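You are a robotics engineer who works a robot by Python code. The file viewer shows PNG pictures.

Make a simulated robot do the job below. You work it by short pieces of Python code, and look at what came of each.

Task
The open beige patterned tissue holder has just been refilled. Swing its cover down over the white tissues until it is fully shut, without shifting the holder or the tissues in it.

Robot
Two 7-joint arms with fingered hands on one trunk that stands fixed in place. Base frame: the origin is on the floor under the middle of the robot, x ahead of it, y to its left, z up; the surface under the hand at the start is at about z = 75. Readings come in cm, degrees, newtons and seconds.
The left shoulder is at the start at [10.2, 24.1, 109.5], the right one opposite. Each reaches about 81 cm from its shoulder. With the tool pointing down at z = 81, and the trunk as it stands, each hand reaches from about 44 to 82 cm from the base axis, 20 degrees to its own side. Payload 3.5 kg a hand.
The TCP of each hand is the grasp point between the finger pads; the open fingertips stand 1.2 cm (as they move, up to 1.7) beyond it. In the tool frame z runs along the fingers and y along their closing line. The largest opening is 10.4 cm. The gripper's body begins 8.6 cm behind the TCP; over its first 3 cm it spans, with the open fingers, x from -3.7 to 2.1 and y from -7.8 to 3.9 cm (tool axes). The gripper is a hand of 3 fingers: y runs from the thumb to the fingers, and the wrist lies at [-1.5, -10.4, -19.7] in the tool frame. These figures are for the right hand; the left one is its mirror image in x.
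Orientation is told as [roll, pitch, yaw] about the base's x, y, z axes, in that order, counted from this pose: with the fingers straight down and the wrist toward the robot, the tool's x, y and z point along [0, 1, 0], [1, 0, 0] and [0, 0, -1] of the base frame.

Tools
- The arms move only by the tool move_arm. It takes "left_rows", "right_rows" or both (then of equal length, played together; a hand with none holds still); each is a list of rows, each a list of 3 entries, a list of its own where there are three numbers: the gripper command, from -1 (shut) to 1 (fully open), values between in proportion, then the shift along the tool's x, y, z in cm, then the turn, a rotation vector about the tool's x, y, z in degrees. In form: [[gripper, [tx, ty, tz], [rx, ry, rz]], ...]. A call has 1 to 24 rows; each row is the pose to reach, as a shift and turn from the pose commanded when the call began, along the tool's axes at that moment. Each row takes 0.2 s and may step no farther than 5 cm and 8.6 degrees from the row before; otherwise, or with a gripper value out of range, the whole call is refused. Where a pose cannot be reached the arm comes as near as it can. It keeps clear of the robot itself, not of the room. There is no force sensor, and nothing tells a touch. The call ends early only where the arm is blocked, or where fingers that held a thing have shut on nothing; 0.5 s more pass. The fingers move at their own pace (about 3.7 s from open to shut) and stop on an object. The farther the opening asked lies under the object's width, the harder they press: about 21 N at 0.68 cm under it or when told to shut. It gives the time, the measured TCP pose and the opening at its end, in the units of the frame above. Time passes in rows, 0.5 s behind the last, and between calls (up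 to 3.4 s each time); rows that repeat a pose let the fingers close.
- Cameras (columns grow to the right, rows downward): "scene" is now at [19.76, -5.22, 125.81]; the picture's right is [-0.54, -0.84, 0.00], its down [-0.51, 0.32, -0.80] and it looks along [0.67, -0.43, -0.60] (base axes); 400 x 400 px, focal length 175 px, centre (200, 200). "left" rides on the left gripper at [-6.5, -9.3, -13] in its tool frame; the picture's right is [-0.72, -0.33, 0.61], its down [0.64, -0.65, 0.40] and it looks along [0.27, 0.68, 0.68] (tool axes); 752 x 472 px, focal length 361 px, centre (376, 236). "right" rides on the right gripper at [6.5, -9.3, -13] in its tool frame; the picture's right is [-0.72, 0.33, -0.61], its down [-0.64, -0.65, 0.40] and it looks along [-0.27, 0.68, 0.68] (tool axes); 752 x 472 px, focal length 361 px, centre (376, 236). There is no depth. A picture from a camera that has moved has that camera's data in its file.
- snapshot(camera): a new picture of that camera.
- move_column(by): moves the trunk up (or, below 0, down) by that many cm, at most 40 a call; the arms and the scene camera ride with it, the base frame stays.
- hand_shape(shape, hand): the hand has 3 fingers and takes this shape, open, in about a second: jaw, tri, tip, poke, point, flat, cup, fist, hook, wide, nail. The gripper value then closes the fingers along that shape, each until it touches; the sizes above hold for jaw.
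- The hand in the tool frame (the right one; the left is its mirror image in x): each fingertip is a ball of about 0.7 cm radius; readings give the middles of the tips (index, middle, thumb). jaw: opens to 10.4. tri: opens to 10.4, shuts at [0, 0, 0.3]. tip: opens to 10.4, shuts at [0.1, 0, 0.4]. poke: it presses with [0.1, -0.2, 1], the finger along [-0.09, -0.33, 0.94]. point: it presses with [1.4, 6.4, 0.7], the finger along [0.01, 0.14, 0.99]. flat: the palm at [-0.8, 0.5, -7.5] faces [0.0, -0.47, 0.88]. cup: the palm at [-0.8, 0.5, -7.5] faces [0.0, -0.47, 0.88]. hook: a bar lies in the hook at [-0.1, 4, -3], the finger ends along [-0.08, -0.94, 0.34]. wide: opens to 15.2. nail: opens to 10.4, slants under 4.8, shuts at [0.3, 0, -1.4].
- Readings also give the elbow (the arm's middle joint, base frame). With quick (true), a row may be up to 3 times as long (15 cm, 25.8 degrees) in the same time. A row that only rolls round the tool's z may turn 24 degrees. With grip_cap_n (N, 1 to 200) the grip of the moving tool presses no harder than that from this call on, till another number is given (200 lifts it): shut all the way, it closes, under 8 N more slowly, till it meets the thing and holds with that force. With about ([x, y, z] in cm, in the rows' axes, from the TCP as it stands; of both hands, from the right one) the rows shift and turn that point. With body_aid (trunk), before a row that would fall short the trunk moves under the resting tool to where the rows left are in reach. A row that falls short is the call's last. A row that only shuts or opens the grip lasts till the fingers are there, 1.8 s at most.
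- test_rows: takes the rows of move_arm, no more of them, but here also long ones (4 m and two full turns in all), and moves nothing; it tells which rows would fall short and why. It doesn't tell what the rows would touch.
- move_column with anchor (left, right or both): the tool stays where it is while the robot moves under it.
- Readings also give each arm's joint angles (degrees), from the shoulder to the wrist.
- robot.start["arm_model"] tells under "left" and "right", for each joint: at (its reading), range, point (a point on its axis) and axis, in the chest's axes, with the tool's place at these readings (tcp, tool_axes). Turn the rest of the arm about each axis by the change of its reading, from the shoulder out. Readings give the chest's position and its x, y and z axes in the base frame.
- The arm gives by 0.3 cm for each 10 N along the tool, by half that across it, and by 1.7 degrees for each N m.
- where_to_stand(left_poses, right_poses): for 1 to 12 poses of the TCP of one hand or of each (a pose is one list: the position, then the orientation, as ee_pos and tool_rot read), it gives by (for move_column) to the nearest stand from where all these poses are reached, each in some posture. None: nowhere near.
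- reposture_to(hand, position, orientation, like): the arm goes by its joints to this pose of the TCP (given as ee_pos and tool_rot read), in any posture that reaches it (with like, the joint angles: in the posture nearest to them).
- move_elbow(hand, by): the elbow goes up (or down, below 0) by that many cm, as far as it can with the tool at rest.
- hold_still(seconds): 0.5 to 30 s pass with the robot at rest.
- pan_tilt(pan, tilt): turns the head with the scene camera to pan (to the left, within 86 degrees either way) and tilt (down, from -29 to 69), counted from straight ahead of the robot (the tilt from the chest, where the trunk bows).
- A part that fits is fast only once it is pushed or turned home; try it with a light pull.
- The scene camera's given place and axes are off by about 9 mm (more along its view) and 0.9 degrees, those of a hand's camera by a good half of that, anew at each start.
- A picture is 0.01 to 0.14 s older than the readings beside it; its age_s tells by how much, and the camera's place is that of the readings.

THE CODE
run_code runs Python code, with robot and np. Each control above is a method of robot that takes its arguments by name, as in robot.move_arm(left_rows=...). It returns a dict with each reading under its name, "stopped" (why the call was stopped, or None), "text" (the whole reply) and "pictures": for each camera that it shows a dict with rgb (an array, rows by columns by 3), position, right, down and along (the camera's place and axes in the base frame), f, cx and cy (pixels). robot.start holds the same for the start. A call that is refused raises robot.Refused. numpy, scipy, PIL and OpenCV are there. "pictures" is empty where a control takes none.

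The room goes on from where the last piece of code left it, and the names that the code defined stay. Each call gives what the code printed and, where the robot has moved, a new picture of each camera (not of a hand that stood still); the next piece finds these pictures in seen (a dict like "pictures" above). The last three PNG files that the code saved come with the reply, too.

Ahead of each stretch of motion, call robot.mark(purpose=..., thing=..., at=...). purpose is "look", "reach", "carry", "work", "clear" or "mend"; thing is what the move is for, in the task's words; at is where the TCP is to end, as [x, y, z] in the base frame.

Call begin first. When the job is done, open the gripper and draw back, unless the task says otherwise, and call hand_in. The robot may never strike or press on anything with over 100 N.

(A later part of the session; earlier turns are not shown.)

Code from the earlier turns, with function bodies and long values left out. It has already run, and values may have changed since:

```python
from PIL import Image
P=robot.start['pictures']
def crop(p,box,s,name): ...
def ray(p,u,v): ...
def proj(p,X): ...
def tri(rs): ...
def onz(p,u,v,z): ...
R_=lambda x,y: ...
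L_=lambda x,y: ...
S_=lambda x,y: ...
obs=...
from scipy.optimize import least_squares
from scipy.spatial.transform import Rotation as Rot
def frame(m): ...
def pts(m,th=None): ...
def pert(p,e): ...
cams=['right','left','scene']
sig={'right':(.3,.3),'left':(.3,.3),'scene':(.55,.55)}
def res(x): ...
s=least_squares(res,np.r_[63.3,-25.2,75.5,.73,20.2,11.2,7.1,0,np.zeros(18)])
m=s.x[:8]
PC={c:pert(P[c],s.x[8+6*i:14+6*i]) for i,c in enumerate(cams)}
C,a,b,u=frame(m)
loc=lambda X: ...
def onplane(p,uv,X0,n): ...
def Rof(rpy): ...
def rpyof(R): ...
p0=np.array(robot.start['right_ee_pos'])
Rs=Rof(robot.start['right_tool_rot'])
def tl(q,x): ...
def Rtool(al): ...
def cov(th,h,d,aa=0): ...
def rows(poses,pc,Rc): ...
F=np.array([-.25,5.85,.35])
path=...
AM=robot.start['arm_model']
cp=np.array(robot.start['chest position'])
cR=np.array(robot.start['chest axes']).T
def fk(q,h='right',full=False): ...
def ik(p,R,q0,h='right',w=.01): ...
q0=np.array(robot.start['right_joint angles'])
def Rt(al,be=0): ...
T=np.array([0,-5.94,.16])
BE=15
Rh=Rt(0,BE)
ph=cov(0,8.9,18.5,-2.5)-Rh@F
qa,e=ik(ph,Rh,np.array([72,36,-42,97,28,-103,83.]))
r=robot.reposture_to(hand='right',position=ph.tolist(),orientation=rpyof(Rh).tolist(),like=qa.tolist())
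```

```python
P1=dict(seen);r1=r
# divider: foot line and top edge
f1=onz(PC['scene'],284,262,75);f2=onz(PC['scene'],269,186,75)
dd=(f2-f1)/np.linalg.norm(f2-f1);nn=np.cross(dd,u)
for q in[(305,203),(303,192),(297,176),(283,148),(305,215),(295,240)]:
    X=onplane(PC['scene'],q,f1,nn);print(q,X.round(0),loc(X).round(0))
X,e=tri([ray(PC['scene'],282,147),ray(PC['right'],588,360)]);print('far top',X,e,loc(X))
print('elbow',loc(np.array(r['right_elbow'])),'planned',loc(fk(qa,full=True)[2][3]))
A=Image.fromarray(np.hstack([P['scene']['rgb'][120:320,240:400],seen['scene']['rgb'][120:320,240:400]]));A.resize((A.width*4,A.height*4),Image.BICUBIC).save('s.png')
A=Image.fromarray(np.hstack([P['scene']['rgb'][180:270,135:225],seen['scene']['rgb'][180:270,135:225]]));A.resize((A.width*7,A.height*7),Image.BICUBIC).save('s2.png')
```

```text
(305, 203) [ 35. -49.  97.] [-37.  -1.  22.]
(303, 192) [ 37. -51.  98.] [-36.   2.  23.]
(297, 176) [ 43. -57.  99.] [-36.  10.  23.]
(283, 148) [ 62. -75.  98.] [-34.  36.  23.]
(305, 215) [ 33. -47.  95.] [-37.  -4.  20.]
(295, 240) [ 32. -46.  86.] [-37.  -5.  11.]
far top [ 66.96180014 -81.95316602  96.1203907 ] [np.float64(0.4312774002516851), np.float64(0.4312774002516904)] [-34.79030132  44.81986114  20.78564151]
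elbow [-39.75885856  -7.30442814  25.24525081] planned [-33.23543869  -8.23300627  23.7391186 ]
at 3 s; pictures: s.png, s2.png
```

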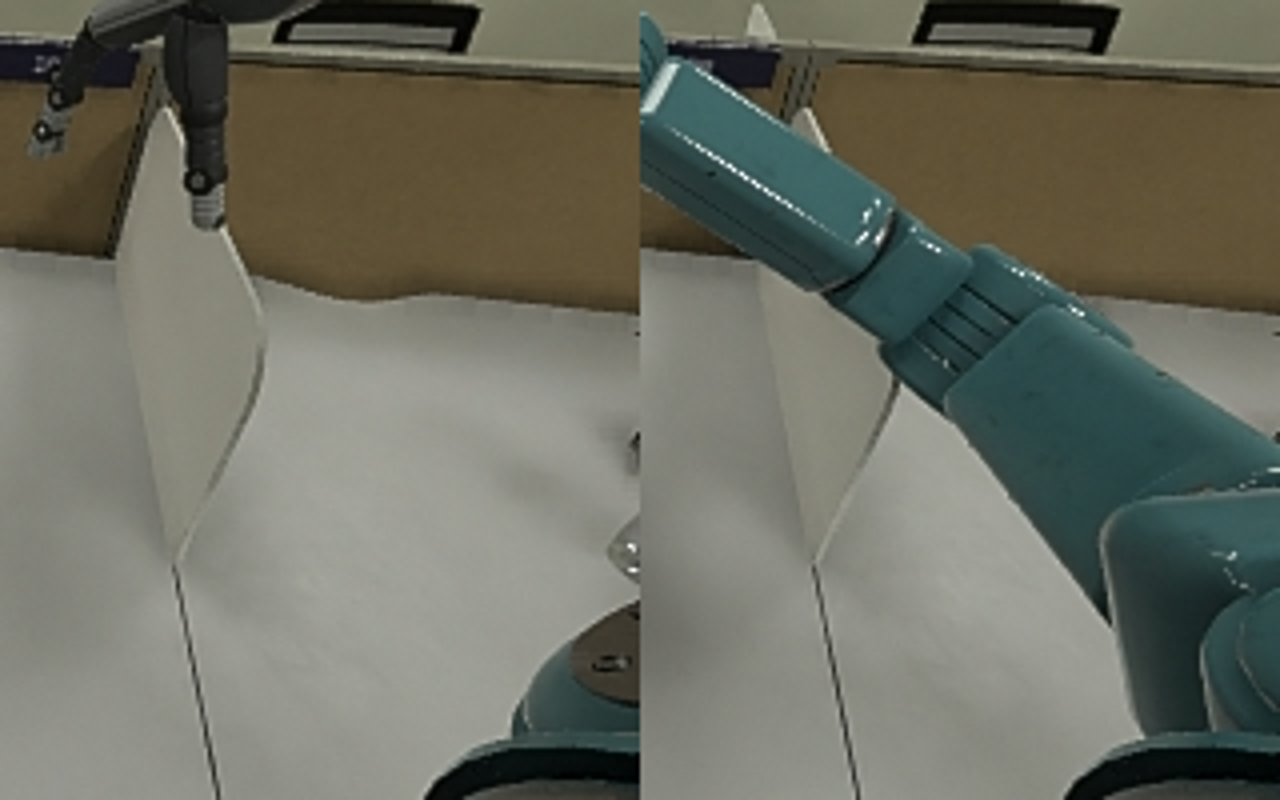

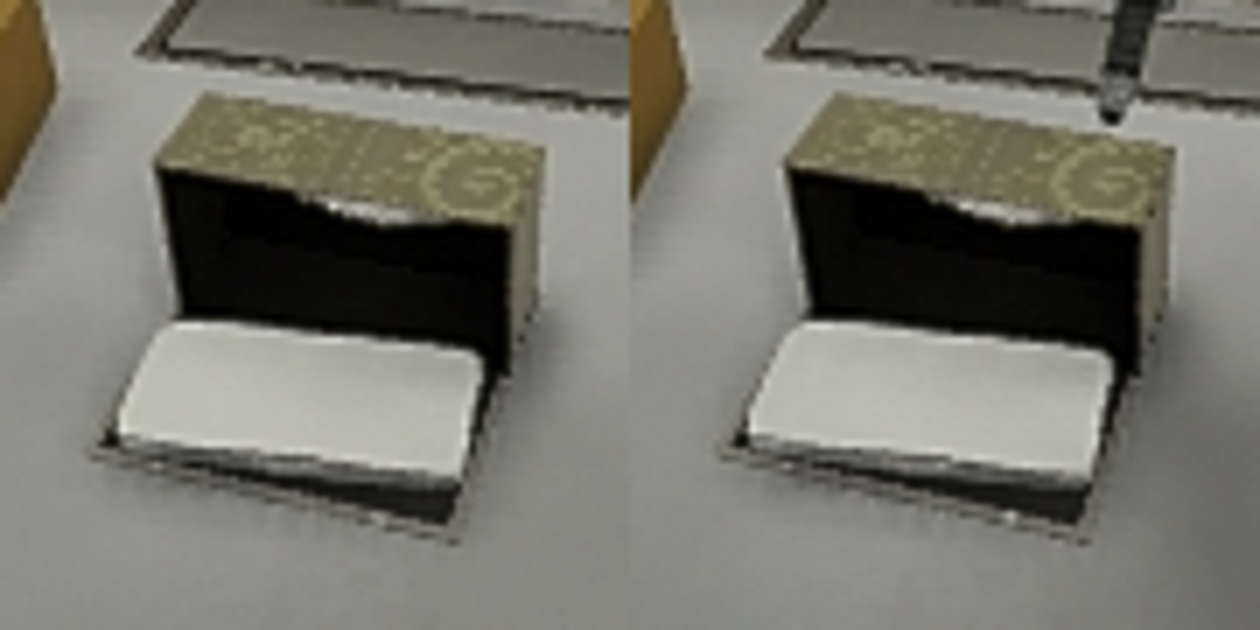

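```python
def ddiv(X):
    l=loc(X);lo=np.array([-37.7,-5.3,0]);hi=np.array([-36.3,42,22]);return np.linalg.norm(l-np.clip(l,lo,hi))
def clr(q):
    J=fk(q,full=True)[2];return min(ddiv(J[i]+(J[j]-J[i])*t) for i,j in((1,3),(3,5)) for t in np.linspace(0,1,15))
q1=np.array(r1['right_joint angles']);print('now',clr(q1),fk(q1,full=True)[2][3],fk(q1)[0])
print('fraction of joint path',((q1-q0)/(qa-q0)).round(2))
p1=np.array(r1['right_ee_pos']);R1=Rof(r1['right_tool_rot'])
def ike(p,R,q0,z):
    lo,hi=np.array(AM['right']['range']).T
    def f(q):
        pp,RR,J=fk(q,full=True);return np.r_[pp-p,np.degrees(Rot.from_matrix(RR@R.T).as_rotvec())*.5,J[3][2]-z,.001*(q-q0)]
    return least_squares(f,q0,bounds=(lo,hi)).x
cp0=cp.copy()
for dz,ez in((0,105),(0,109),(10,107),(10,111)):
  cp=cp0+[0,0,dz]
  for be in(0,15):
    q=ike(p1,R1,q1,ez);print('dz',dz,'ez',ez,'be',be,q.round(0),round(clr(q),1))
    pa=[(cov(0,8.7,16)-Rt(0,be)@F,Rt(0,be))]+[(cov(t,7.7,9.3)-Rt(al,be)@F,Rt(al,be)) for t,al in[(0,0),(20,15),(45,35)]]+[(cov(t,-.8,10)-Rt(al,be)@T,Rt(al,be)) for t,al in[(60,42),(78,46)]]
    for p,R in pa:
        q,e=ik(p,R,q);J=fk(q,full=True)[2];print('  ',q.round(0),round(e,2),'elbow',J[3].round(0),'clr',round(clr(q),1))
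cp=cp0
t=robot.test_rows(right_rows=rows([(1,p,R) for p,R in pa],p1,R1));print({k:v for k,v in t.items() if k!='pictures'})
```

```text
now 4.364461841081742 [ 28.61763164 -46.44661593 100.67972643] [ 60.7596996  -34.43881399  93.54631895]
fraction of joint path [0.93 0.85 0.97 0.88 0.84 0.84 0.9 ]
dz 0 ez 105 be 0 [ 84.  58. -58. 104.  51. -91.  85.] 8.5
   [  92.   34.  -69.   84.   41. -104.   86.] 0.02 elbow [ 37. -39. 106.] clr 11.5
   [ 85.  34. -72.  85.  37. -99.  91.] 0.0 elbow [ 36. -39. 102.] clr 9.2
   [  84.   31.  -79.   97.   24. -109.  102.] 0.01 elbow [ 36. -37. 101.] clr 9.8
   [ 103.   18. -119.  100.   33. -115.  134.] 0.05 elbow [ 40. -31. 108.] clr 19.3
   [ 104.   14. -128.   98.   34. -115.  140.] 0.01 elbow [ 40. -29. 108.] clr 20.9
   [ 102.    6. -135.   93.   38. -115.  148.] 0.01 elbow [ 40. -25. 107.] clr 23.0
dz 0 ez 105 be 15 [ 84.  58. -58. 104.  51. -91.  85.] 8.5
   [ 86.  42. -63.  96.  40. -95.  95.] 0.01 elbow [ 33. -43. 104.] clr 7.0
   [ 79.  43. -67.  97.  34. -89. 100.] 0.0 elbow [ 33. -43. 101.] clr 4.5
   [  77.   40.  -74.  108.   17. -100.  109.] 0.01 elbow [ 33. -41.  99.] clr 4.8
   [  75.   32.  -89.  111.   -7. -114.  115.] 0.01 elbow [ 34. -38.  97.] clr 8.2
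   [  75.   32.  -94.  108.  -14. -113.  116.] 0.0 elbow [ 34. -37.  97.] clr 8.3
   [  72.   28.  -98.  103.  -19. -115.  119.] 0.0 elbow [ 34. -36.  95.] clr 9.9
dz 0 ez 109 be 0 [ 99.  61. -79. 104.  57. -83.  90.] 12.3
   [103.  36. -86.  84.  52. -97.  93.] 0.01 elbow [ 36. -39. 110.] clr 14.3
   [ 96.  35. -89.  85.  48. -92.  98.] 0.0 elbow [ 36. -39. 106.] clr 11.8
   [  96.   32.  -95.   97.   35. -104.  111.] 0.01 elbow [ 37. -38. 106.] clr 12.6
   [ 103.   18. -119.  100.   33. -115.  135.] 0.03 elbow [ 40. -31. 108.] clr 19.3
   [ 104.   14. -128.   98.   34. -115.  140.] 0.01 elbow [ 40. -29. 108.] clr 20.9
   [ 102.    6. -135.   93.   38. -115.  148.] 0.01 elbow [ 40. -25. 107.] clr 23.0
dz 0 ez 109 be 15 [ 99.  61. -79. 104.  57. -83.  90.] 12.3
   [ 98.  45. -82.  96.  48. -88. 103.] 0.01 elbow [ 33. -44. 108.] clr 10.9
   [ 92.  45. -85.  97.  42. -83. 109.] 0.0 elbow [ 33. -43. 105.] clr 8.2
   [ 91.  41. -91. 108.  25. -96. 119.] 0.01 elbow [ 34. -42. 104.] clr 8.1
   [  87.   31. -103.  111.    5. -114.  127.] 0.01 elbow [ 36. -37. 102.] clr 10.3
   [  87.   30. -108.  108.   -1. -115.  128.] 0.0 elbow [ 36. -37. 101.] clr 10.5
   [  73.   28. -100.  103.  -18. -115.  120.] 0.05 elbow [ 34. -36.  95.] clr 10.0
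dz 10 ez 107 be 0 [ 59.  52. -42. 103.  35. -86.  82.] 10.8
   [ 72.  29. -55.  82.  23. -99.  82.] 0.02 elbow [ 35. -37. 107.] clr 13.2
   [ 67.  28. -58.  78.  19. -92.  86.] 0.0 elbow [ 34. -36. 104.] clr 11.9
   [  64.   26.  -66.   88.    3. -101.   96.] 0.01 elbow [ 33. -35. 102.] clr 11.8
   [  60.   19.  -80.   87.  -17. -111.  106.] 0.01 elbow [ 32. -31. 100.] clr 14.6
   [  60.   18.  -84.   81.  -23. -110.  109.] 0.0 elbow [ 32. -31. 100.] clr 15.1
   [  57.   14.  -87.   73.  -26. -110.  113.] 0.01 elbow [ 31. -28.  98.] clr 17.2
dz 10 ez 107 be 15 [ 59.  52. -42. 103.  35. -86.  82.] 10.8
   [ 64.  36. -49.  93.  22. -90.  90.] 0.01 elbow [ 31. -40. 105.] clr 9.3
   [ 58.  35. -52.  90.  17. -82.  94.] 0.0 elbow [ 30. -39. 102.] clr 8.3
   [ 54.  33. -60.  99.  -3. -90. 103.] 0.01 elbow [ 29. -38. 100.] clr 8.6
   [  51.   26.  -74.   97.  -29. -100.  110.] 0.01 elbow [ 28. -35.  98.] clr 11.4
   [ 51.  26. -77.  92. -35. -99. 113.] 0.0 elbow [ 28. -35.  98.] clr 11.7
   [ 49.  22. -80.  84. -40. -99. 118.] 0.01 elbow [ 28. -33.  96.] clr 13.7
dz 10 ez 111 be 0 [ 71.  58. -60. 103.  41. -80.  89.] 14.0
   [ 80.  33. -69.  82.  33. -95.  89.] 0.02 elbow [ 35. -38. 110.] clr 15.1
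   [ 75.  31. -72.  78.  29. -89.  94.] 0.0 elbow [ 35. -37. 107.] clr 13.2
   [  72.   28.  -80.   88.   13. -100.  105.] 0.01 elbow [ 34. -36. 106.] clr 13.0
   [  69.   19.  -92.   87.   -5. -113.  115.] 0.01 elbow [ 34. -31. 103.] clr 15.4
   [  68.   18.  -96.   81.  -10. -113.  117.] 0.0 elbow [ 34. -31. 102.] clr 15.8
   [  65.   13.  -99.   73.  -14. -113.  121.] 0.01 elbow [ 33. -28. 101.] clr 17.6
dz 10 ez 111 be 15 [ 71.  58. -60. 103.  41. -80.  89.] 14.0
   [ 73.  41. -64.  93.  30. -85.  99.] 0.01 elbow [ 32. -42. 109.] clr 11.8
   [ 67.  39. -67.  90.  24. -79. 103.] 0.0 elbow [ 31. -41. 106.] clr 9.7
   [ 65.  36. -74.  99.   5. -90. 112.] 0.01 elbow [ 31. -40. 104.] clr 9.0
   [  61.   28.  -87.   97.  -19. -104.  119.] 0.01 elbow [ 31. -36. 101.] clr 10.6
   [  61.   27.  -91.   92.  -25. -103.  122.] 0.0 elbow [ 31. -35. 101.] clr 11.0
   [  58.   22.  -94.   84.  -29. -104.  125.] 0.0 elbow [ 31. -33.  99.] clr 12.9
{'stopped': None, 'text': 'every row is in reach\nright fingertips at the last pose, as now bent (base frame): [[62.3, -23.7, 85.0], [61.4, -25.1, 84.7], [56.4, -18.1, 76.6]]', 'every row is in reach': '', 'right fingertips at the last pose, as now bent (base frame)': [[62.3, -23.7, 85.0], [61.4, -25.1, 84.7], [56.4, -18.1, 76.6]]}
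at 3 s; pictures: scene
```

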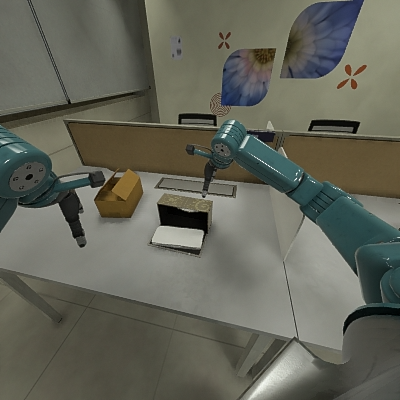

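```python
robot.mark(purpose='mend',thing='elbow clear of the desk divider',at=p1.tolist())
r=robot.move_column(by=12,anchor='right');print(r['text']);print('elbow clr',ddiv(np.array(r['right_elbow'])))
```

```text
clock: 5.1
left_ee_pos: [56.5, 3.31, 110.07]
left_tool_rot: [0.0, 0.3, 0.1]
left_width: 10.38
left_shape: jaw
left_fingertips: [[-0.57, 5.74, 0.34], [1.12, 5.85, 0.35], [-0.04, -5.94, 0.17]]
left_joint angles: [71.5, -0.7, -37.7, 89.9, 17.5, -112.2, 41.4]
left_elbow: [34.57, 21.81, 111.03]
right_ee_pos: [60.72, -34.57, 93.42]
right_tool_rot: [13.9, 3.1, -43.1]
right_width: 10.37
right_shape: jaw
right_fingertips: [[0.57, 5.82, 0.31], [-1.13, 5.89, 0.42], [-0.02, -5.94, 0.16]]
right_joint angles: [56.8, 46.3, -46.8, 89.8, 33.7, -79.3, 78.8]
right_elbow: [24.62, -44.27, 109.01]
trunk travel left (down, up): [-31.4, 44.0]
chest position: [4.2, -0.0, 121.88]
chest axes: [[0.9932, 0.0, -0.1165], [0.0, 1.0, 0.0001], [0.1165, -0.0001, 0.9932]]
head pan, tilt: [-32.6, 37.0]
elbow clr 13.69346161371291
at 5 s; pictures: scene, left
```

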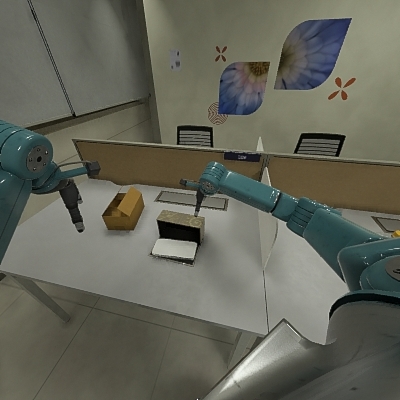

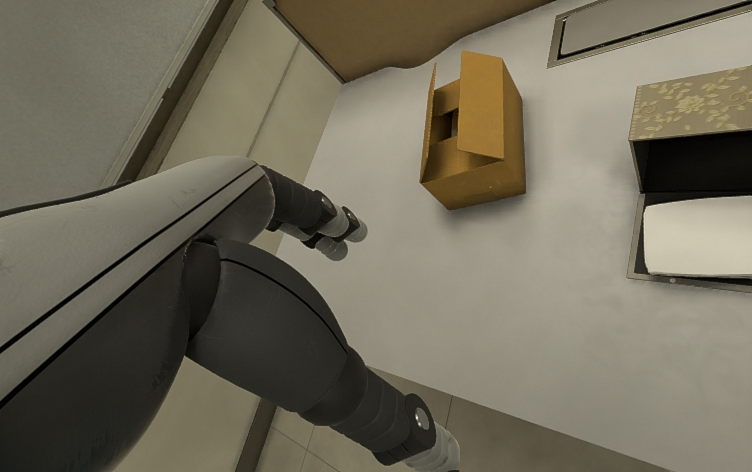

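```python
r2=r;P2=dict(seen);P2['right']=robot.snapshot(camera='right')['pictures']['right']
cp=np.array(r['chest position']);cR=np.array(r['chest axes']).T
E={c:s.x[8+6*i:14+6*i] for i,c in enumerate(cams)}
from PIL import ImageDraw
def tiles(items,name,Q,n=4):
    out=Image.new('RGB',(300*n,300*((len(items)+n-1)//n)));org=[]
    for i,(PP,c,k) in enumerate(items):
        uv=proj(pert(PP[c],E[c]),Q[k]);o=np.round(uv).astype(int)-15;org.append(o)
        im=Image.fromarray(PP[c]['rgb']).crop((*o,*(o+30))).resize((300,300),Image.BICUBIC);d=ImageDraw.Draw(im)
        x,y=(uv-o)*10;d.ellipse((x-2,y-2,x+2,y+2),fill='red');d.text((3,3),c+' '+k,fill='cyan');out.paste(im,(300*(i%n),300*(i//n)))
    out.save(name);return org
items=[(P2,'right',k) for k in('tl','tr','ml','hl','hr')]+[(P2,'left',k) for k in('tl','ml','hl','bfl')]
org=tiles(items,'t.png',pts(m),3)
Image.fromarray(P2['right']['rgb']).save('r.png')
```

```text
at 5 s; pictures: t.png, r.png
```

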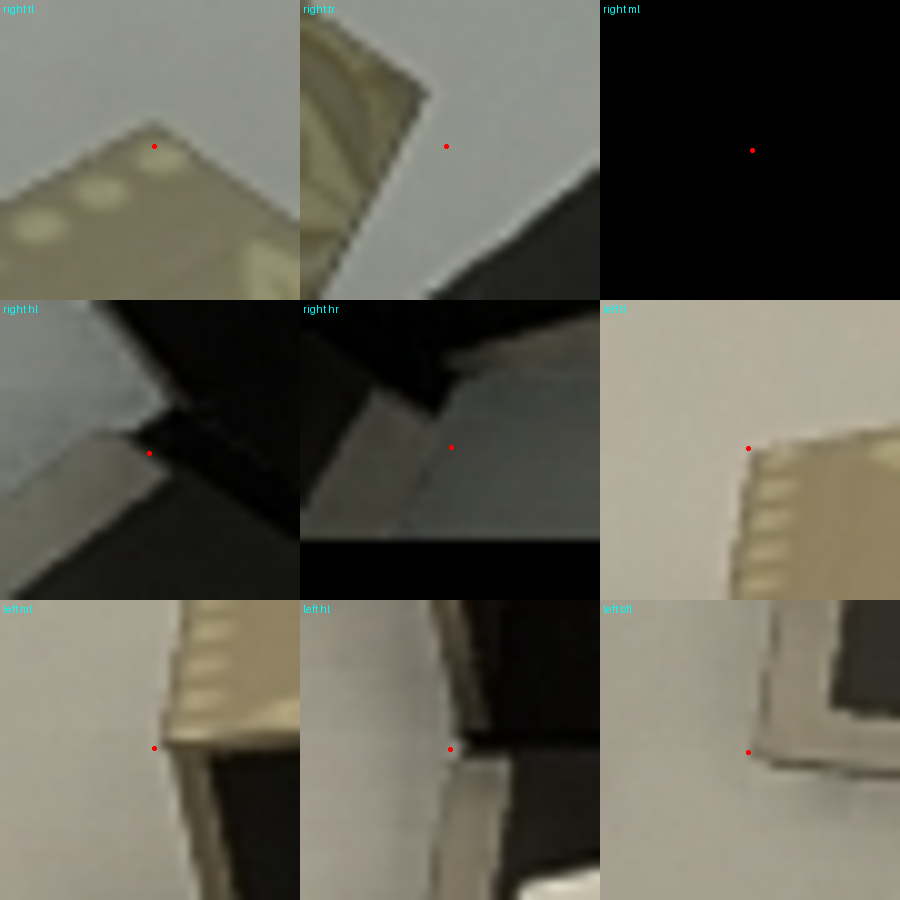

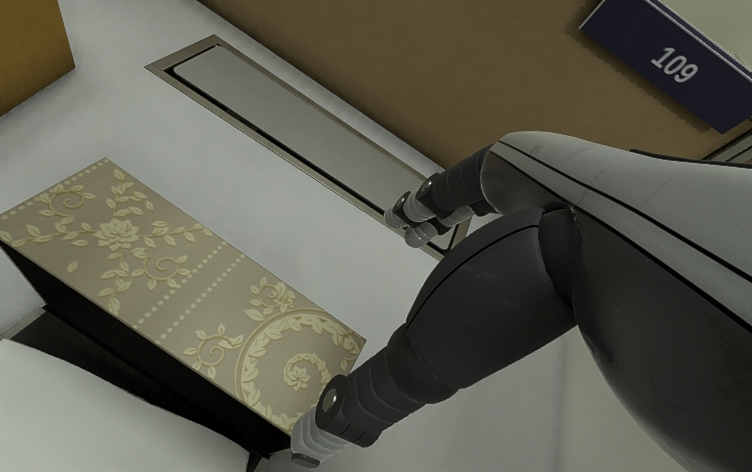

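```python
O=[(P[c],c,k,np.array(uv),.6 if k[0]!='h' else 1.2) for k,o in obs.items() for c,uv in o.items()]
for i,q,sg in[(0,(153,120),1),(1,(130,93),1),(3,(165,112),3),(4,(145,75),3),(5,(152,152),.8),(6,(161,141),.8),(7,(157,145),1.2),(8,(153,160),.8)]:
    PP,c,k=items[i];O.append((PP[c],c,k,org[i]+np.array(q)/10,sg))
tipobs=[(405,294),(468,349),(150,965)]
def res(x):
    m=x[:8];Q=pts(m);r=[];EE={c:x[8+6*i:14+6*i] for i,c in enumerate(cams)}
    for c,e in EE.items(): r+=list(e[:3]/sig[c][0])+list(np.degrees(e[3:])/sig[c][1])
    for p,c,k,uv,sg in O: r+=list((proj(pert(p,EE[c]),Q[k])-uv)/sg)
    for t,q,sg in zip(robot.start['right_fingertips'],tipobs,(2,2,5)): r+=list((proj(pert(P['right'],EE['right']),p0+Rs@t)-(np.array(q)/3+(260,120)))/sg)
    r.append((m[2]-75.5)/0.7);return np.array(r)
s=least_squares(res,s.x);m=s.x[:8];print(m.round(2),np.degrees(m[[3,7]]),s.cost,np.sqrt(np.diag(np.linalg.inv(s.jac.T@s.jac)))[:8].round(2))
E={c:s.x[8+6*i:14+6*i] for i,c in enumerate(cams)};C,a,b,u=frame(m);W,D,H=m[4:7]
q2=np.array(r2['right_joint angles']);p2=np.array(r2['right_ee_pos']);R2=Rof(r2['right_tool_rot'])
for be in(4,10):
    q=q2;print(be)
    pa=[(cov(0,8.9,14)-Rt(0,be)@F,Rt(0,be))]+[(cov(t,7.7,9.1)-Rt(al,be)@F,Rt(al,be)) for t,al in[(0,0),(20,18),(48,43)]]+[(cov(t,-.8,10)-Rt(al,be)@T,Rt(al,be)) for t,al in[(60,48),(78,50)]]
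    for p,R in pa:
        q,e=ik(p,R,q);J=fk(q,full=True)[2];print('  ',q.round(0),round(e,2),'elbow',J[3].round(0),'clr',round(clr(q),1),'wrist',J[5].round(0))
    print(robot.test_rows(right_rows=rows([(1,p,R) for p,R in pa],p2,R2))['text'])
```

```text
[ 63.26 -25.49  74.93   0.73  20.07  11.14   7.    -0.  ] [ 4.17306832e+01 -1.07023237e-02] 20.883371449531886 [0.11 0.11 0.19 0.   0.1  0.07 0.05 0.01]
4
   [ 66.  25. -57.  66.  21. -84.  82.] 0.02 elbow [ 31. -34. 108.] clr 16.1 wrist [ 56. -22. 109.]
   [ 62.  23. -59.  63.  18. -79.  85.] 0.0 elbow [ 31. -33. 106.] clr 15.7 wrist [ 56. -21. 104.]
   [ 57.  22. -68.  75.  -1. -89.  99.] 0.01 elbow [ 29. -33. 104.] clr 15.0 wrist [ 50. -14. 100.]
   [  52.   13.  -83.   67.  -26. -100.  114.] 0.01 elbow [ 28. -28. 101.] clr 18.8 wrist [43. -7. 90.]
   [  53.   12.  -85.   65.  -29. -100.  115.] 0.0 elbow [ 28. -28. 101.] clr 19.0 wrist [43. -7. 89.]
   [ 50.   7. -87.  55. -31. -98. 121.] 0.01 elbow [ 27. -25. 100.] clr 21.5 wrist [42. -7. 85.]
every row is in reach
right fingertips at the last pose, as now bent (base frame): [[62.1, -23.3, 85.2], [61.0, -24.6, 85.2], [56.6, -18.0, 76.3]]
10
   [ 63.  28. -55.  72.  21. -81.  85.] 0.01 elbow [ 30. -36. 107.] clr 14.4 wrist [ 55. -23. 108.]
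   [ 59.  26. -57.  69.  18. -76.  89.] 0.0 elbow [ 29. -35. 106.] clr 14.0 wrist [ 54. -22. 104.]
   [ 54.  25. -65.  80.  -4. -85. 102.] 0.01 elbow [ 28. -35. 103.] clr 13.7 wrist [ 48. -16. 100.]
   [ 49.  16. -80.  73. -31. -96. 116.] 0.01 elbow [ 27. -30. 100.] clr 17.3 wrist [42. -9. 90.]
   [ 50.  16. -82.  70. -34. -97. 117.] 0.0 elbow [ 27. -30. 100.] clr 17.4 wrist [42. -9. 89.]
   [ 48.  12. -84.  61. -37. -95. 123.] 0.01 elbow [ 26. -27.  99.] clr 19.7 wrist [41. -8. 85.]
every row is in reach
right fingertips at the last pose, as now bent (base frame): [[62.1, -23.2, 85.3], [61.1, -24.6, 85.1], [56.6, -18.0, 76.3]]
at 5 s; pictures: scene
```

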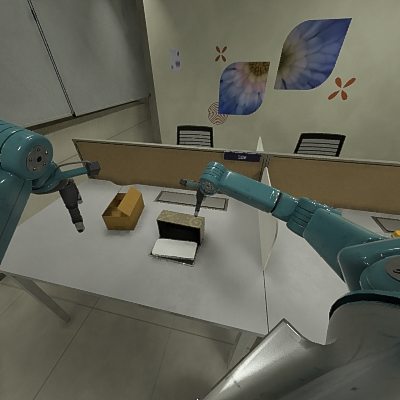

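```python
BE=3
cmd=[p2.copy(),R2.copy()]
def go(poses,**k):
    global r
    r=robot.move_arm(right_rows=rows(poses,*cmd),**k)
    pm=np.array(r['right_ee_pos']);Rm=Rof(r['right_tool_rot'])
    print('stopped',r['stopped'],'err',(pm-poses[-1][1]).round(2),np.degrees(Rot.from_matrix(Rm@poses[-1][2].T).as_rotvec()).round(1),'w',r['right_width'],r['right_fingertips'],'\nq',r['right_joint angles'],'elbow',r['right_elbow'],'clr',round(ddiv(np.array(r['right_elbow'])),1),r['chest position'])
    cmd[:]=[pm,Rm] if r['stopped'] else [poses[-1][1].copy(),poses[-1][2].copy()]
    return r
def slerp(A,B,t): return A@Rot.from_rotvec(Rot.from_matrix(A.T@B).as_rotvec()*t).as_matrix()
def bez(Ps,t):
    Ps=[np.array(p) for p in Ps]
    while len(Ps)>1: Ps=[p*(1-t)+q*t for p,q in zip(Ps,Ps[1:])]
    return Ps[0]
Rg=Rt(-5,BE);pg=cov(0,3.6,9.6,0)
poses=[]
for i in range(1,11):
    t=i/10;t=.5*t+.5*t*t*(3-2*t)
    poses.append((1-.15*min(1,t*1.5),bez([p2,cov(0,3.9,18,-1),cov(0,3.8,16,0),pg],t),slerp(R2,Rg,min(1,t*1.5))))
for g,p,R in poses: print(loc(p+R@T).round(1),loc(p+R@F).round(1))
tt=robot.test_rows(right_rows=rows(poses,*cmd))['text'];print(tt)
if 'every row' in tt:
    robot.mark(purpose='reach',thing='cover of the tissue holder',at=pg.tolist());go(poses)
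```

```text
[-7.1 -1.1 18.6] [-6.4 10.7 17.6]
[-5.6 -1.3 18.4] [-4.9 10.4 17.4]
[-4.  -1.6 18. ] [-3.5 10.2 17. ]
[-2.6 -1.8 17.4] [-2.3 10.  16.3]
[-1.5 -2.  16.6] [-1.4  9.8 15.4]
[-0.7 -2.1 15.5] [-0.9  9.6 14.2]
[-0.3 -2.2 14.1] [-0.5  9.6 12.9]
[-0.1 -2.2 12.6] [-0.3  9.5 11.4]
[-0.  -2.3 11.1] [-0.2  9.4  9.9]
[ 0.  -2.3 10. ] [-0.2  9.4  8.7]
every row is in reach
right fingertips at the last pose, as now bent (base frame): [[69.9, -31.9, 83.8], [68.7, -33.1, 83.6], [61.7, -23.7, 84.9]]
stopped None err [-0.11  0.21  0.08] [-0.1  0.2  0.2] w 9.52 [[0.64, 5.43, 0.37], [-1.11, 5.51, 0.41], [0.08, -5.67, 0.24]] 
q [64.5, 20.8, -55.1, 53.9, 23.2, -77.1, 77.3] elbow [31.55, -32.89, 107.53] clr 16.7 [4.2, 0.01, 121.87]
at 8 s; pictures: scene, right
```

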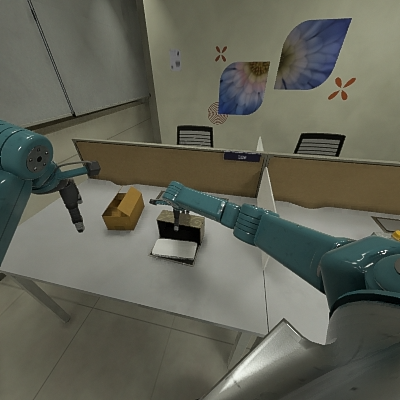

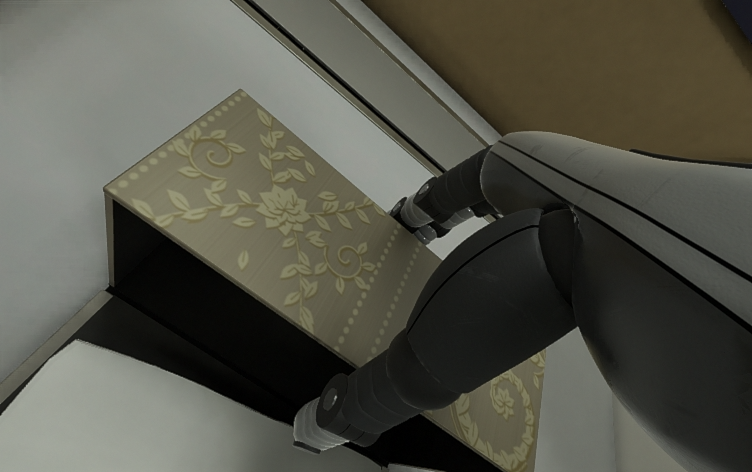

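```python
def overlay(p,c,th,name,S=2):
    im=Image.fromarray(p['rgb']);im=im.resize((im.width*S,im.height*S),Image.BICUBIC);d=ImageDraw.Draw(im);Q=pts(m,np.radians(th));q=pert(p,E[c])
    for k in Q:
        x,y=proj(q,Q[k])*S;d.ellipse((x-3,y-3,x+3,y+3),outline='red');d.text((x+5,y),k,fill='red')
    if c=='left': im=im.crop((500*S,30*S,752*S,340*S))
    im.save(name)
def look(th):
    global PR,PL
    PR=robot.snapshot(camera='right')['pictures']['right'];PL=robot.snapshot(camera='left')['pictures']['left']
    overlay(PR,'right',th,'r.png');overlay(PL,'left',th,'l.png',3)
arc=lambda t,d=9.7:(.85,cov(t,3.6,d),Rt(t-5,BE))
poses=[arc(3,9.6),arc(6,9.63),arc(9,9.67),arc(12)]
robot.mark(purpose='work',thing='cover of the tissue holder',at=poses[-1][1].tolist());go(poses);look(9.5)
```

```text
stopped None err [-0.03  0.25  0.12] [-0.3  0.1  0. ] w 9.52 [[0.62, 5.5, 0.4], [-1.11, 5.51, 0.41], [0.08, -5.67, 0.24]] 
q [61.2, 23.0, -62.2, 67.8, 11.6, -83.2, 89.9] elbow [30.27, -33.32, 106.06] clr 15.6 [4.2, 0.01, 121.83]
at 9 s; pictures: scene, right, r.png, l.png
```

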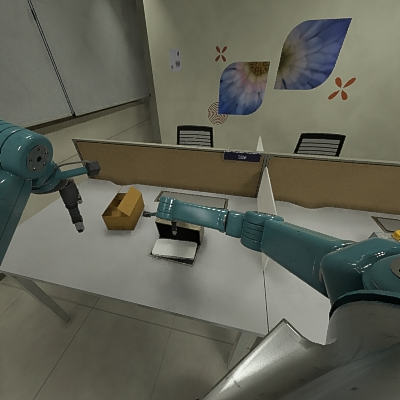

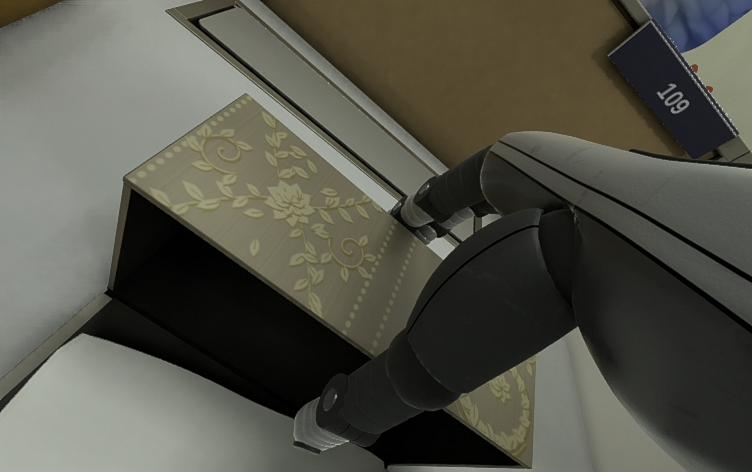

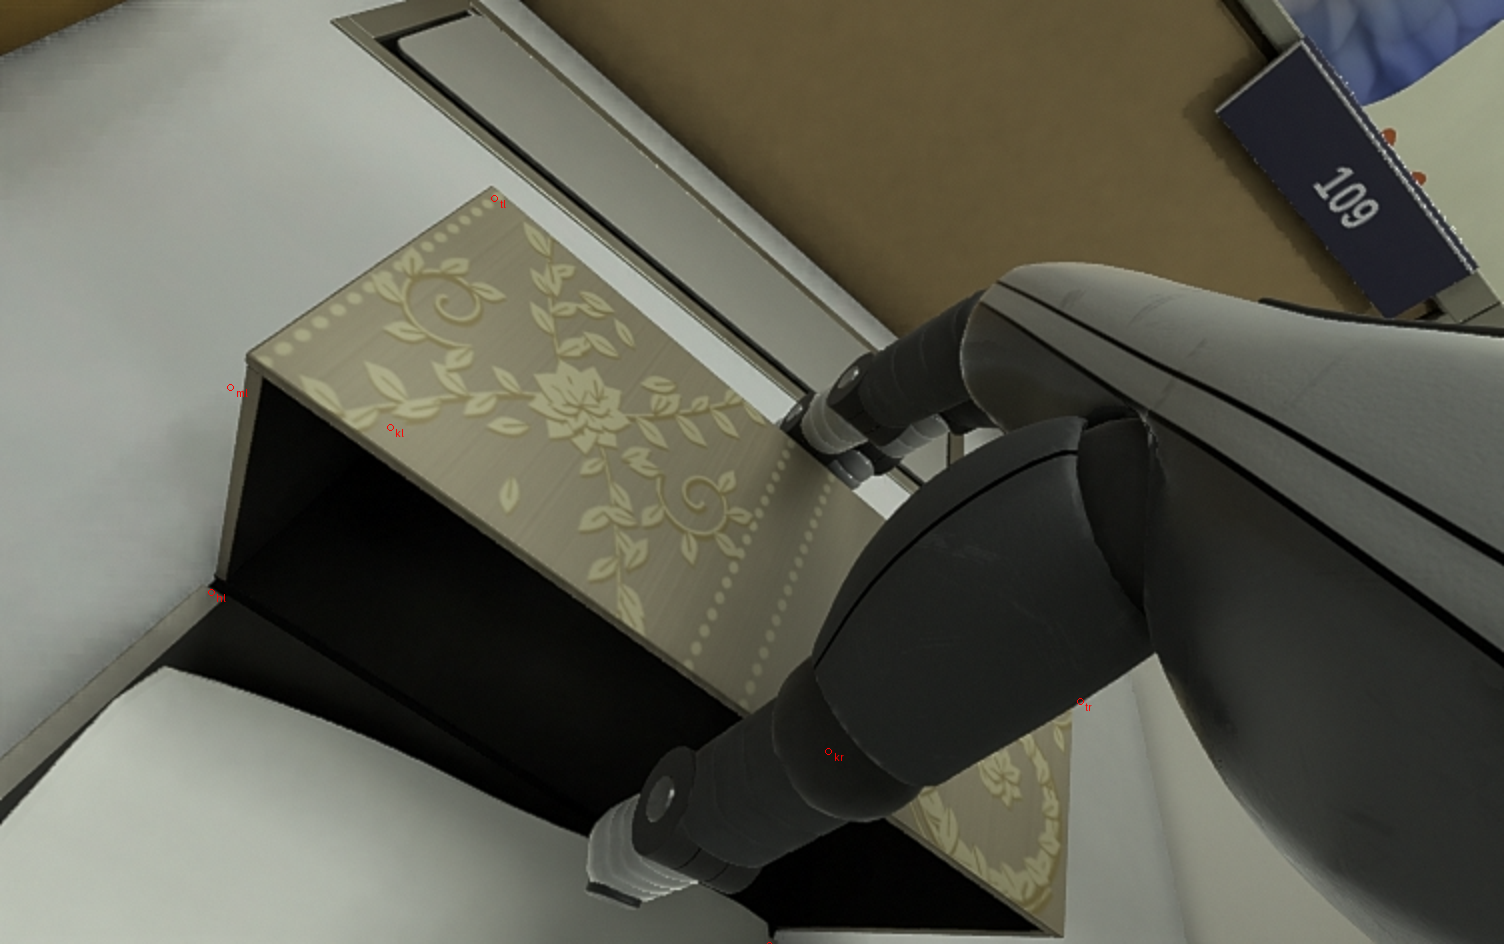

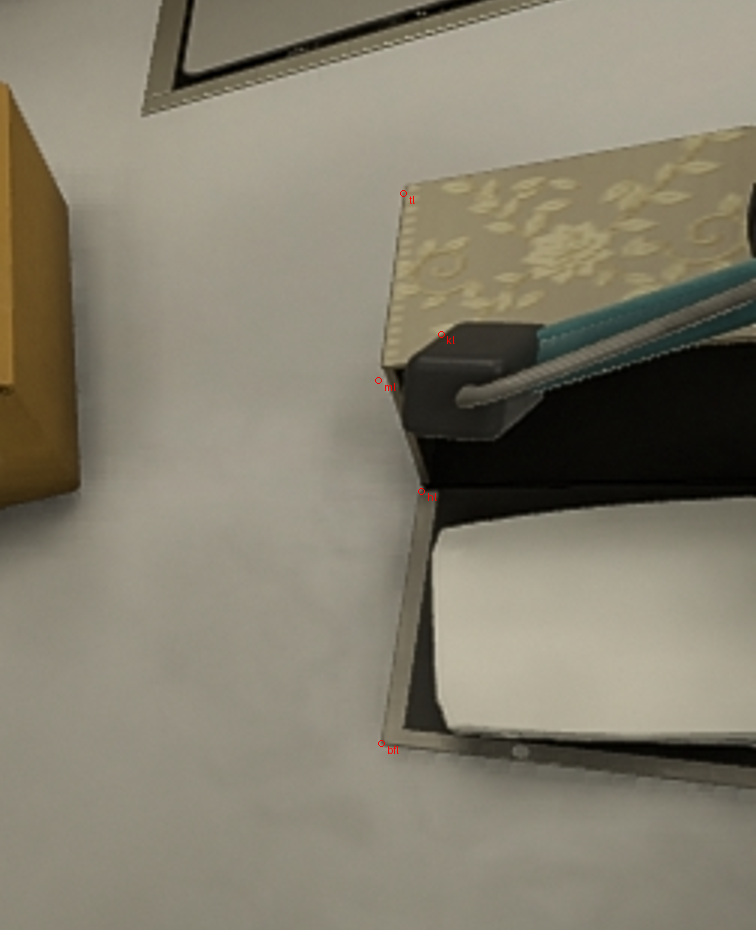

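```python
pr=pert(PR,E['right']);pl=pert(PL,E['left']);PC={c:pert(P[c],E[c]) for c in cams}
L3=lambda x,y:(500+x/3,30+y/3)
for n,q,w in[('tissue rear left',(165,667),(440,529)),('ml',(246,356),(383,367)),('tl',(492,186),(405,185)),('hl',(214,582),(424,488))]:
    X,e=tri([ray(pr,q[0]/2,q[1]/2),ray(pl,*L3(*w))]);print(n,loc(X).round(2),np.round(e,2))
for z in(1.5,2,2.5,3):
    print(z,'R',[loc(onz(PC['right'],*R_(*q),C[2]+z))[:2].round(1).tolist() for q in[(90,205),(103,340),(133,465),(152,600),(180,725)]],'L',[loc(onz(PC['left'],*L_(*q),C[2]+z))[:2].round(1).tolist() for q in[(228,900),(450,893),(686,878)]],'S',[loc(onz(PC['scene'],*S_(*q),C[2]+z))[:2].round(1).tolist() for q in[(198,648),(420,672),(638,700)]])
```

```text
tissue rear left [ 9.07 -2.63  1.71] [0.07 0.07]
ml [ 9.68 -2.35 12.55] [0.01 0.01]
tl [10.14  5.29 12.24] [0.13 0.13]
hl [1.007e+01 2.000e-01 1.000e-02] [0.12 0.12]
1.5 R [[8.4, -10.8], [3.4, -10.4], [-0.8, -9.7], [-5.2, -9.3], [-9.0, -8.7]] L [[7.9, -10.6], [4.3, -10.3], [1.1, -9.8]] S [[8.3, -10.3], [-0.7, -9.1], [-9.3, -8.1]]
2 R [[8.0, -10.8], [3.1, -10.5], [-1.1, -9.8], [-5.4, -9.3], [-9.3, -8.7]] L [[7.9, -10.9], [4.3, -10.5], [1.1, -10.1]] S [[8.0, -10.6], [-0.9, -9.4], [-9.4, -8.5]]
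2.5 R [[7.5, -10.9], [2.7, -10.5], [-1.4, -9.8], [-5.7, -9.4], [-9.5, -8.8]] L [[7.8, -11.1], [4.3, -10.8], [1.1, -10.3]] S [[7.7, -11.0], [-1.1, -9.8], [-9.5, -8.8]]
3 R [[7.1, -10.9], [2.4, -10.6], [-1.7, -9.9], [-6.0, -9.5], [-9.7, -8.9]] L [[7.7, -11.3], [4.3, -11.0], [1.1, -10.6]] S [[7.4, -11.3], [-1.3, -10.2], [-9.6, -9.2]]
at 9 s; pictures: none, as the robot has not moved
```

```python
cmd[0]=cmd[0]+(p1-p2)
F2=np.array([-.24,5.47,.39]);T2=np.array([.08,-5.67,.24])
cv=lambda t,h,d,aa=-.2:cov(t,h,d-.2,aa)+u*.2
def incov(X,t):
    l=loc(X)-[0,0,.2];t=np.radians(t);return np.array([l[0],l[1]*np.cos(t)+l[2]*np.sin(t),-l[1]*np.sin(t)+l[2]*np.cos(t)+.2])
f0=incov(cmd[0]+cmd[1]@F2,7);print(f0)
poses=[]
for t in[10,14,18,22,26,30,34,38,41,44,47,50,53,55]:
    k=(t-7)/48;R=Rt(t-5*k,BE);poses.append((.85,cv(t,f0[1]+(7.85-f0[1])*k,f0[2]+(9.25-f0[2])*k*k)-R@F2,R))
for g,p,R in poses[-4:]: print(loc(p+R@T2).round(1),loc(p+R@[-1.5,-10.4,-19.7]).round(1),loc(p+R@[6.5,-9.3,-13]).round(1))
tt=robot.test_rows(right_rows=rows(poses,*cmd))['text'];print(tt)
if 'every row' in tt:
    robot.mark(purpose='work',thing='cover of the tissue holder',at=poses[-1][1].tolist());go(poses);look(55)
```

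```text
[-0.13837377  8.00918741  9.7391385 ]
[ 0.1 -9.6  4.8] [ -2.5 -26.6  16.1] [  5.8 -21.5  12.3]
[ 0.1 -9.9  4.3] [ -2.5 -27.3  14.8] [  5.8 -22.1  11.2]
[  0.1 -10.1   3.8] [ -2.5 -28.   13.4] [  5.8 -22.6  10.1]
[  0.1 -10.2   3.4] [ -2.5 -28.4  12.5] [  5.8 -22.9   9.3]
every row is in reach
right fingertips at the last pose, as now bent (base frame): [[61.8, -23.0, 86.7], [60.6, -24.2, 86.8], [56.5, -18.1, 78.3]]
stopped None err [-0.04 -0.08 -0.03] [-0.2  0.2 -0. ] w 9.52 [[0.64, 5.21, 0.49], [-1.11, 5.51, 0.41], [0.01, -5.65, 0.23]] 
q [50.6, 8.8, -84.8, 60.3, -32.2, -101.5, 115.9] elbow [27.09, -25.91, 100.13] clr 20.8 [4.21, 0.01, 121.83]
at 12 s; pictures: scene, right, r.png, l.png
```

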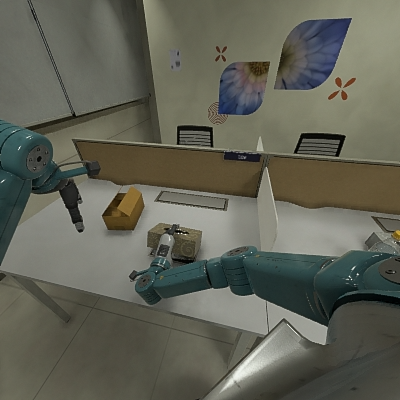

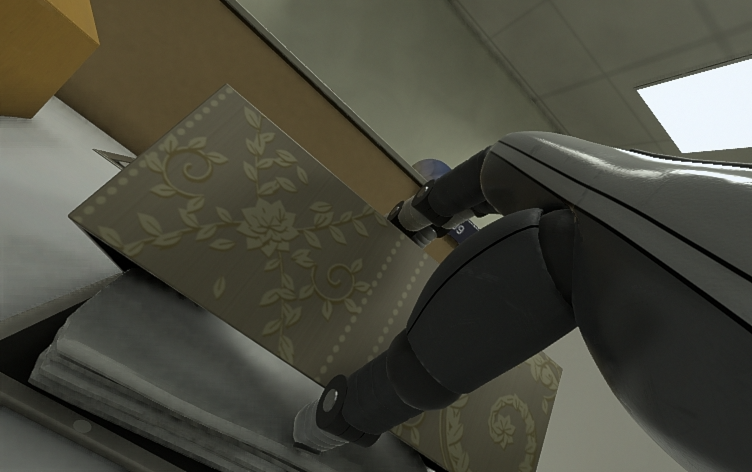

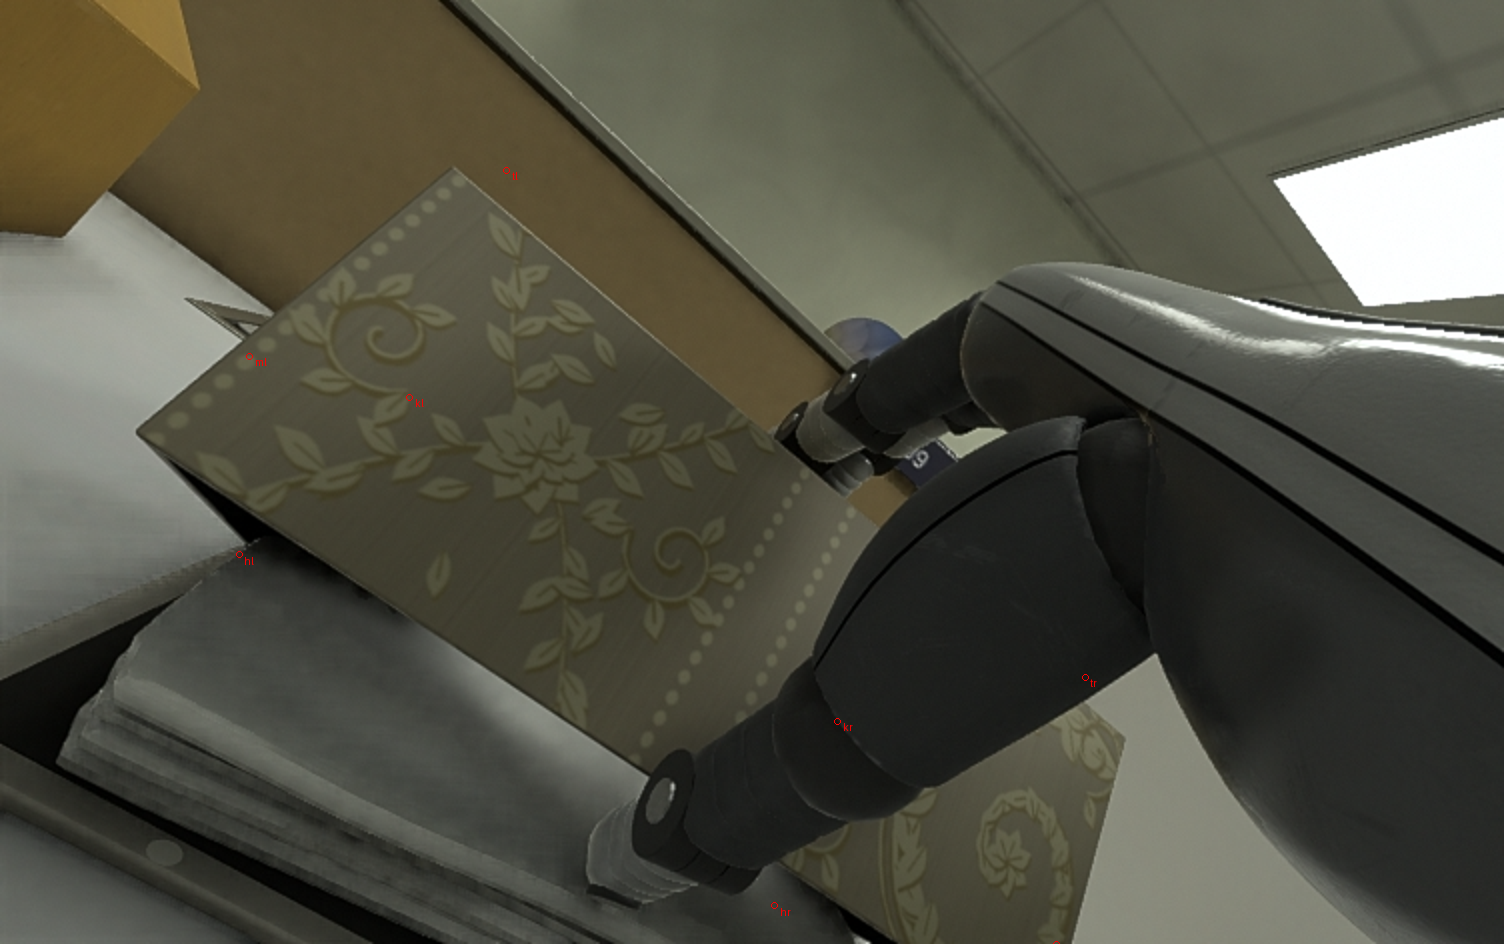

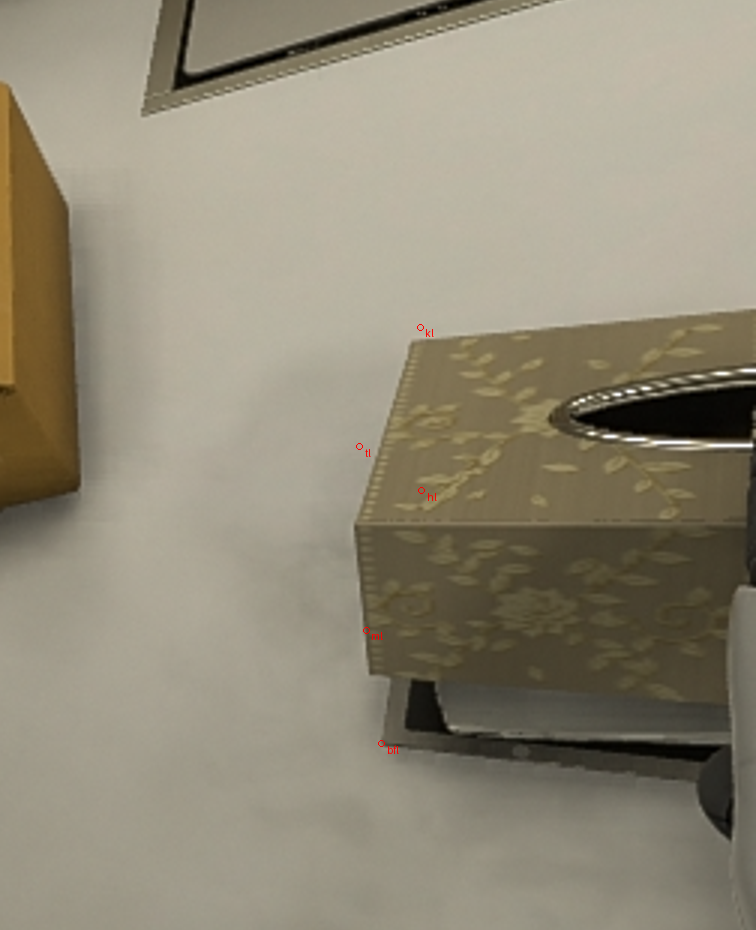

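```python
poses=[]
for bb,uu,al in[(-10.55,3.1,51),(-10.9,2.7,52),(-11.15,2.25,53),(-11.3,1.75,54),(-11.4,1.3,54),(-11.55,1.12,54),(-11.75,1.1,54),(-12.0,1.1,54),(-12.4,1.2,54),(-13.1,1.6,54)]:
    R=Rt(al,BE);poses.append((.85,C+a*.1+b*bb+u*uu-R@T2,R))
g,p,R=poses[-3];print(loc(p+R@[-1.5,-10.4,-19.7]).round(1),loc(p+R@[6.5,-9.3,-13]).round(1))
tt=robot.test_rows(right_rows=rows(poses,*cmd))['text'];print(tt)
if 'every row' in tt:
    robot.mark(purpose='work',thing='cover of the tissue holder',at=poses[-1][1].tolist());go(poses);look(90)
```

```text
[ -2.5 -30.8   8.9] [  5.8 -25.1   6.1]
every row is in reach
right fingertips at the last pose, as now bent (base frame): [[59.4, -20.3, 85.1], [58.2, -21.6, 85.5], [54.5, -15.8, 76.6]]
stopped None err [-0.09 -0.21 -0.06] [ 0.   0.1 -0. ] w 9.58 [[0.64, 5.21, 0.49], [-1.11, 5.51, 0.41], [0.03, -5.47, 0.24]] 
q [48.4, 3.3, -89.0, 53.1, -34.2, -104.5, 120.6] elbow [26.28, -23.0, 99.14] clr 23.7 [4.2, 0.01, 121.86]
at 15 s; pictures: scene, right, r.png, l.png
```

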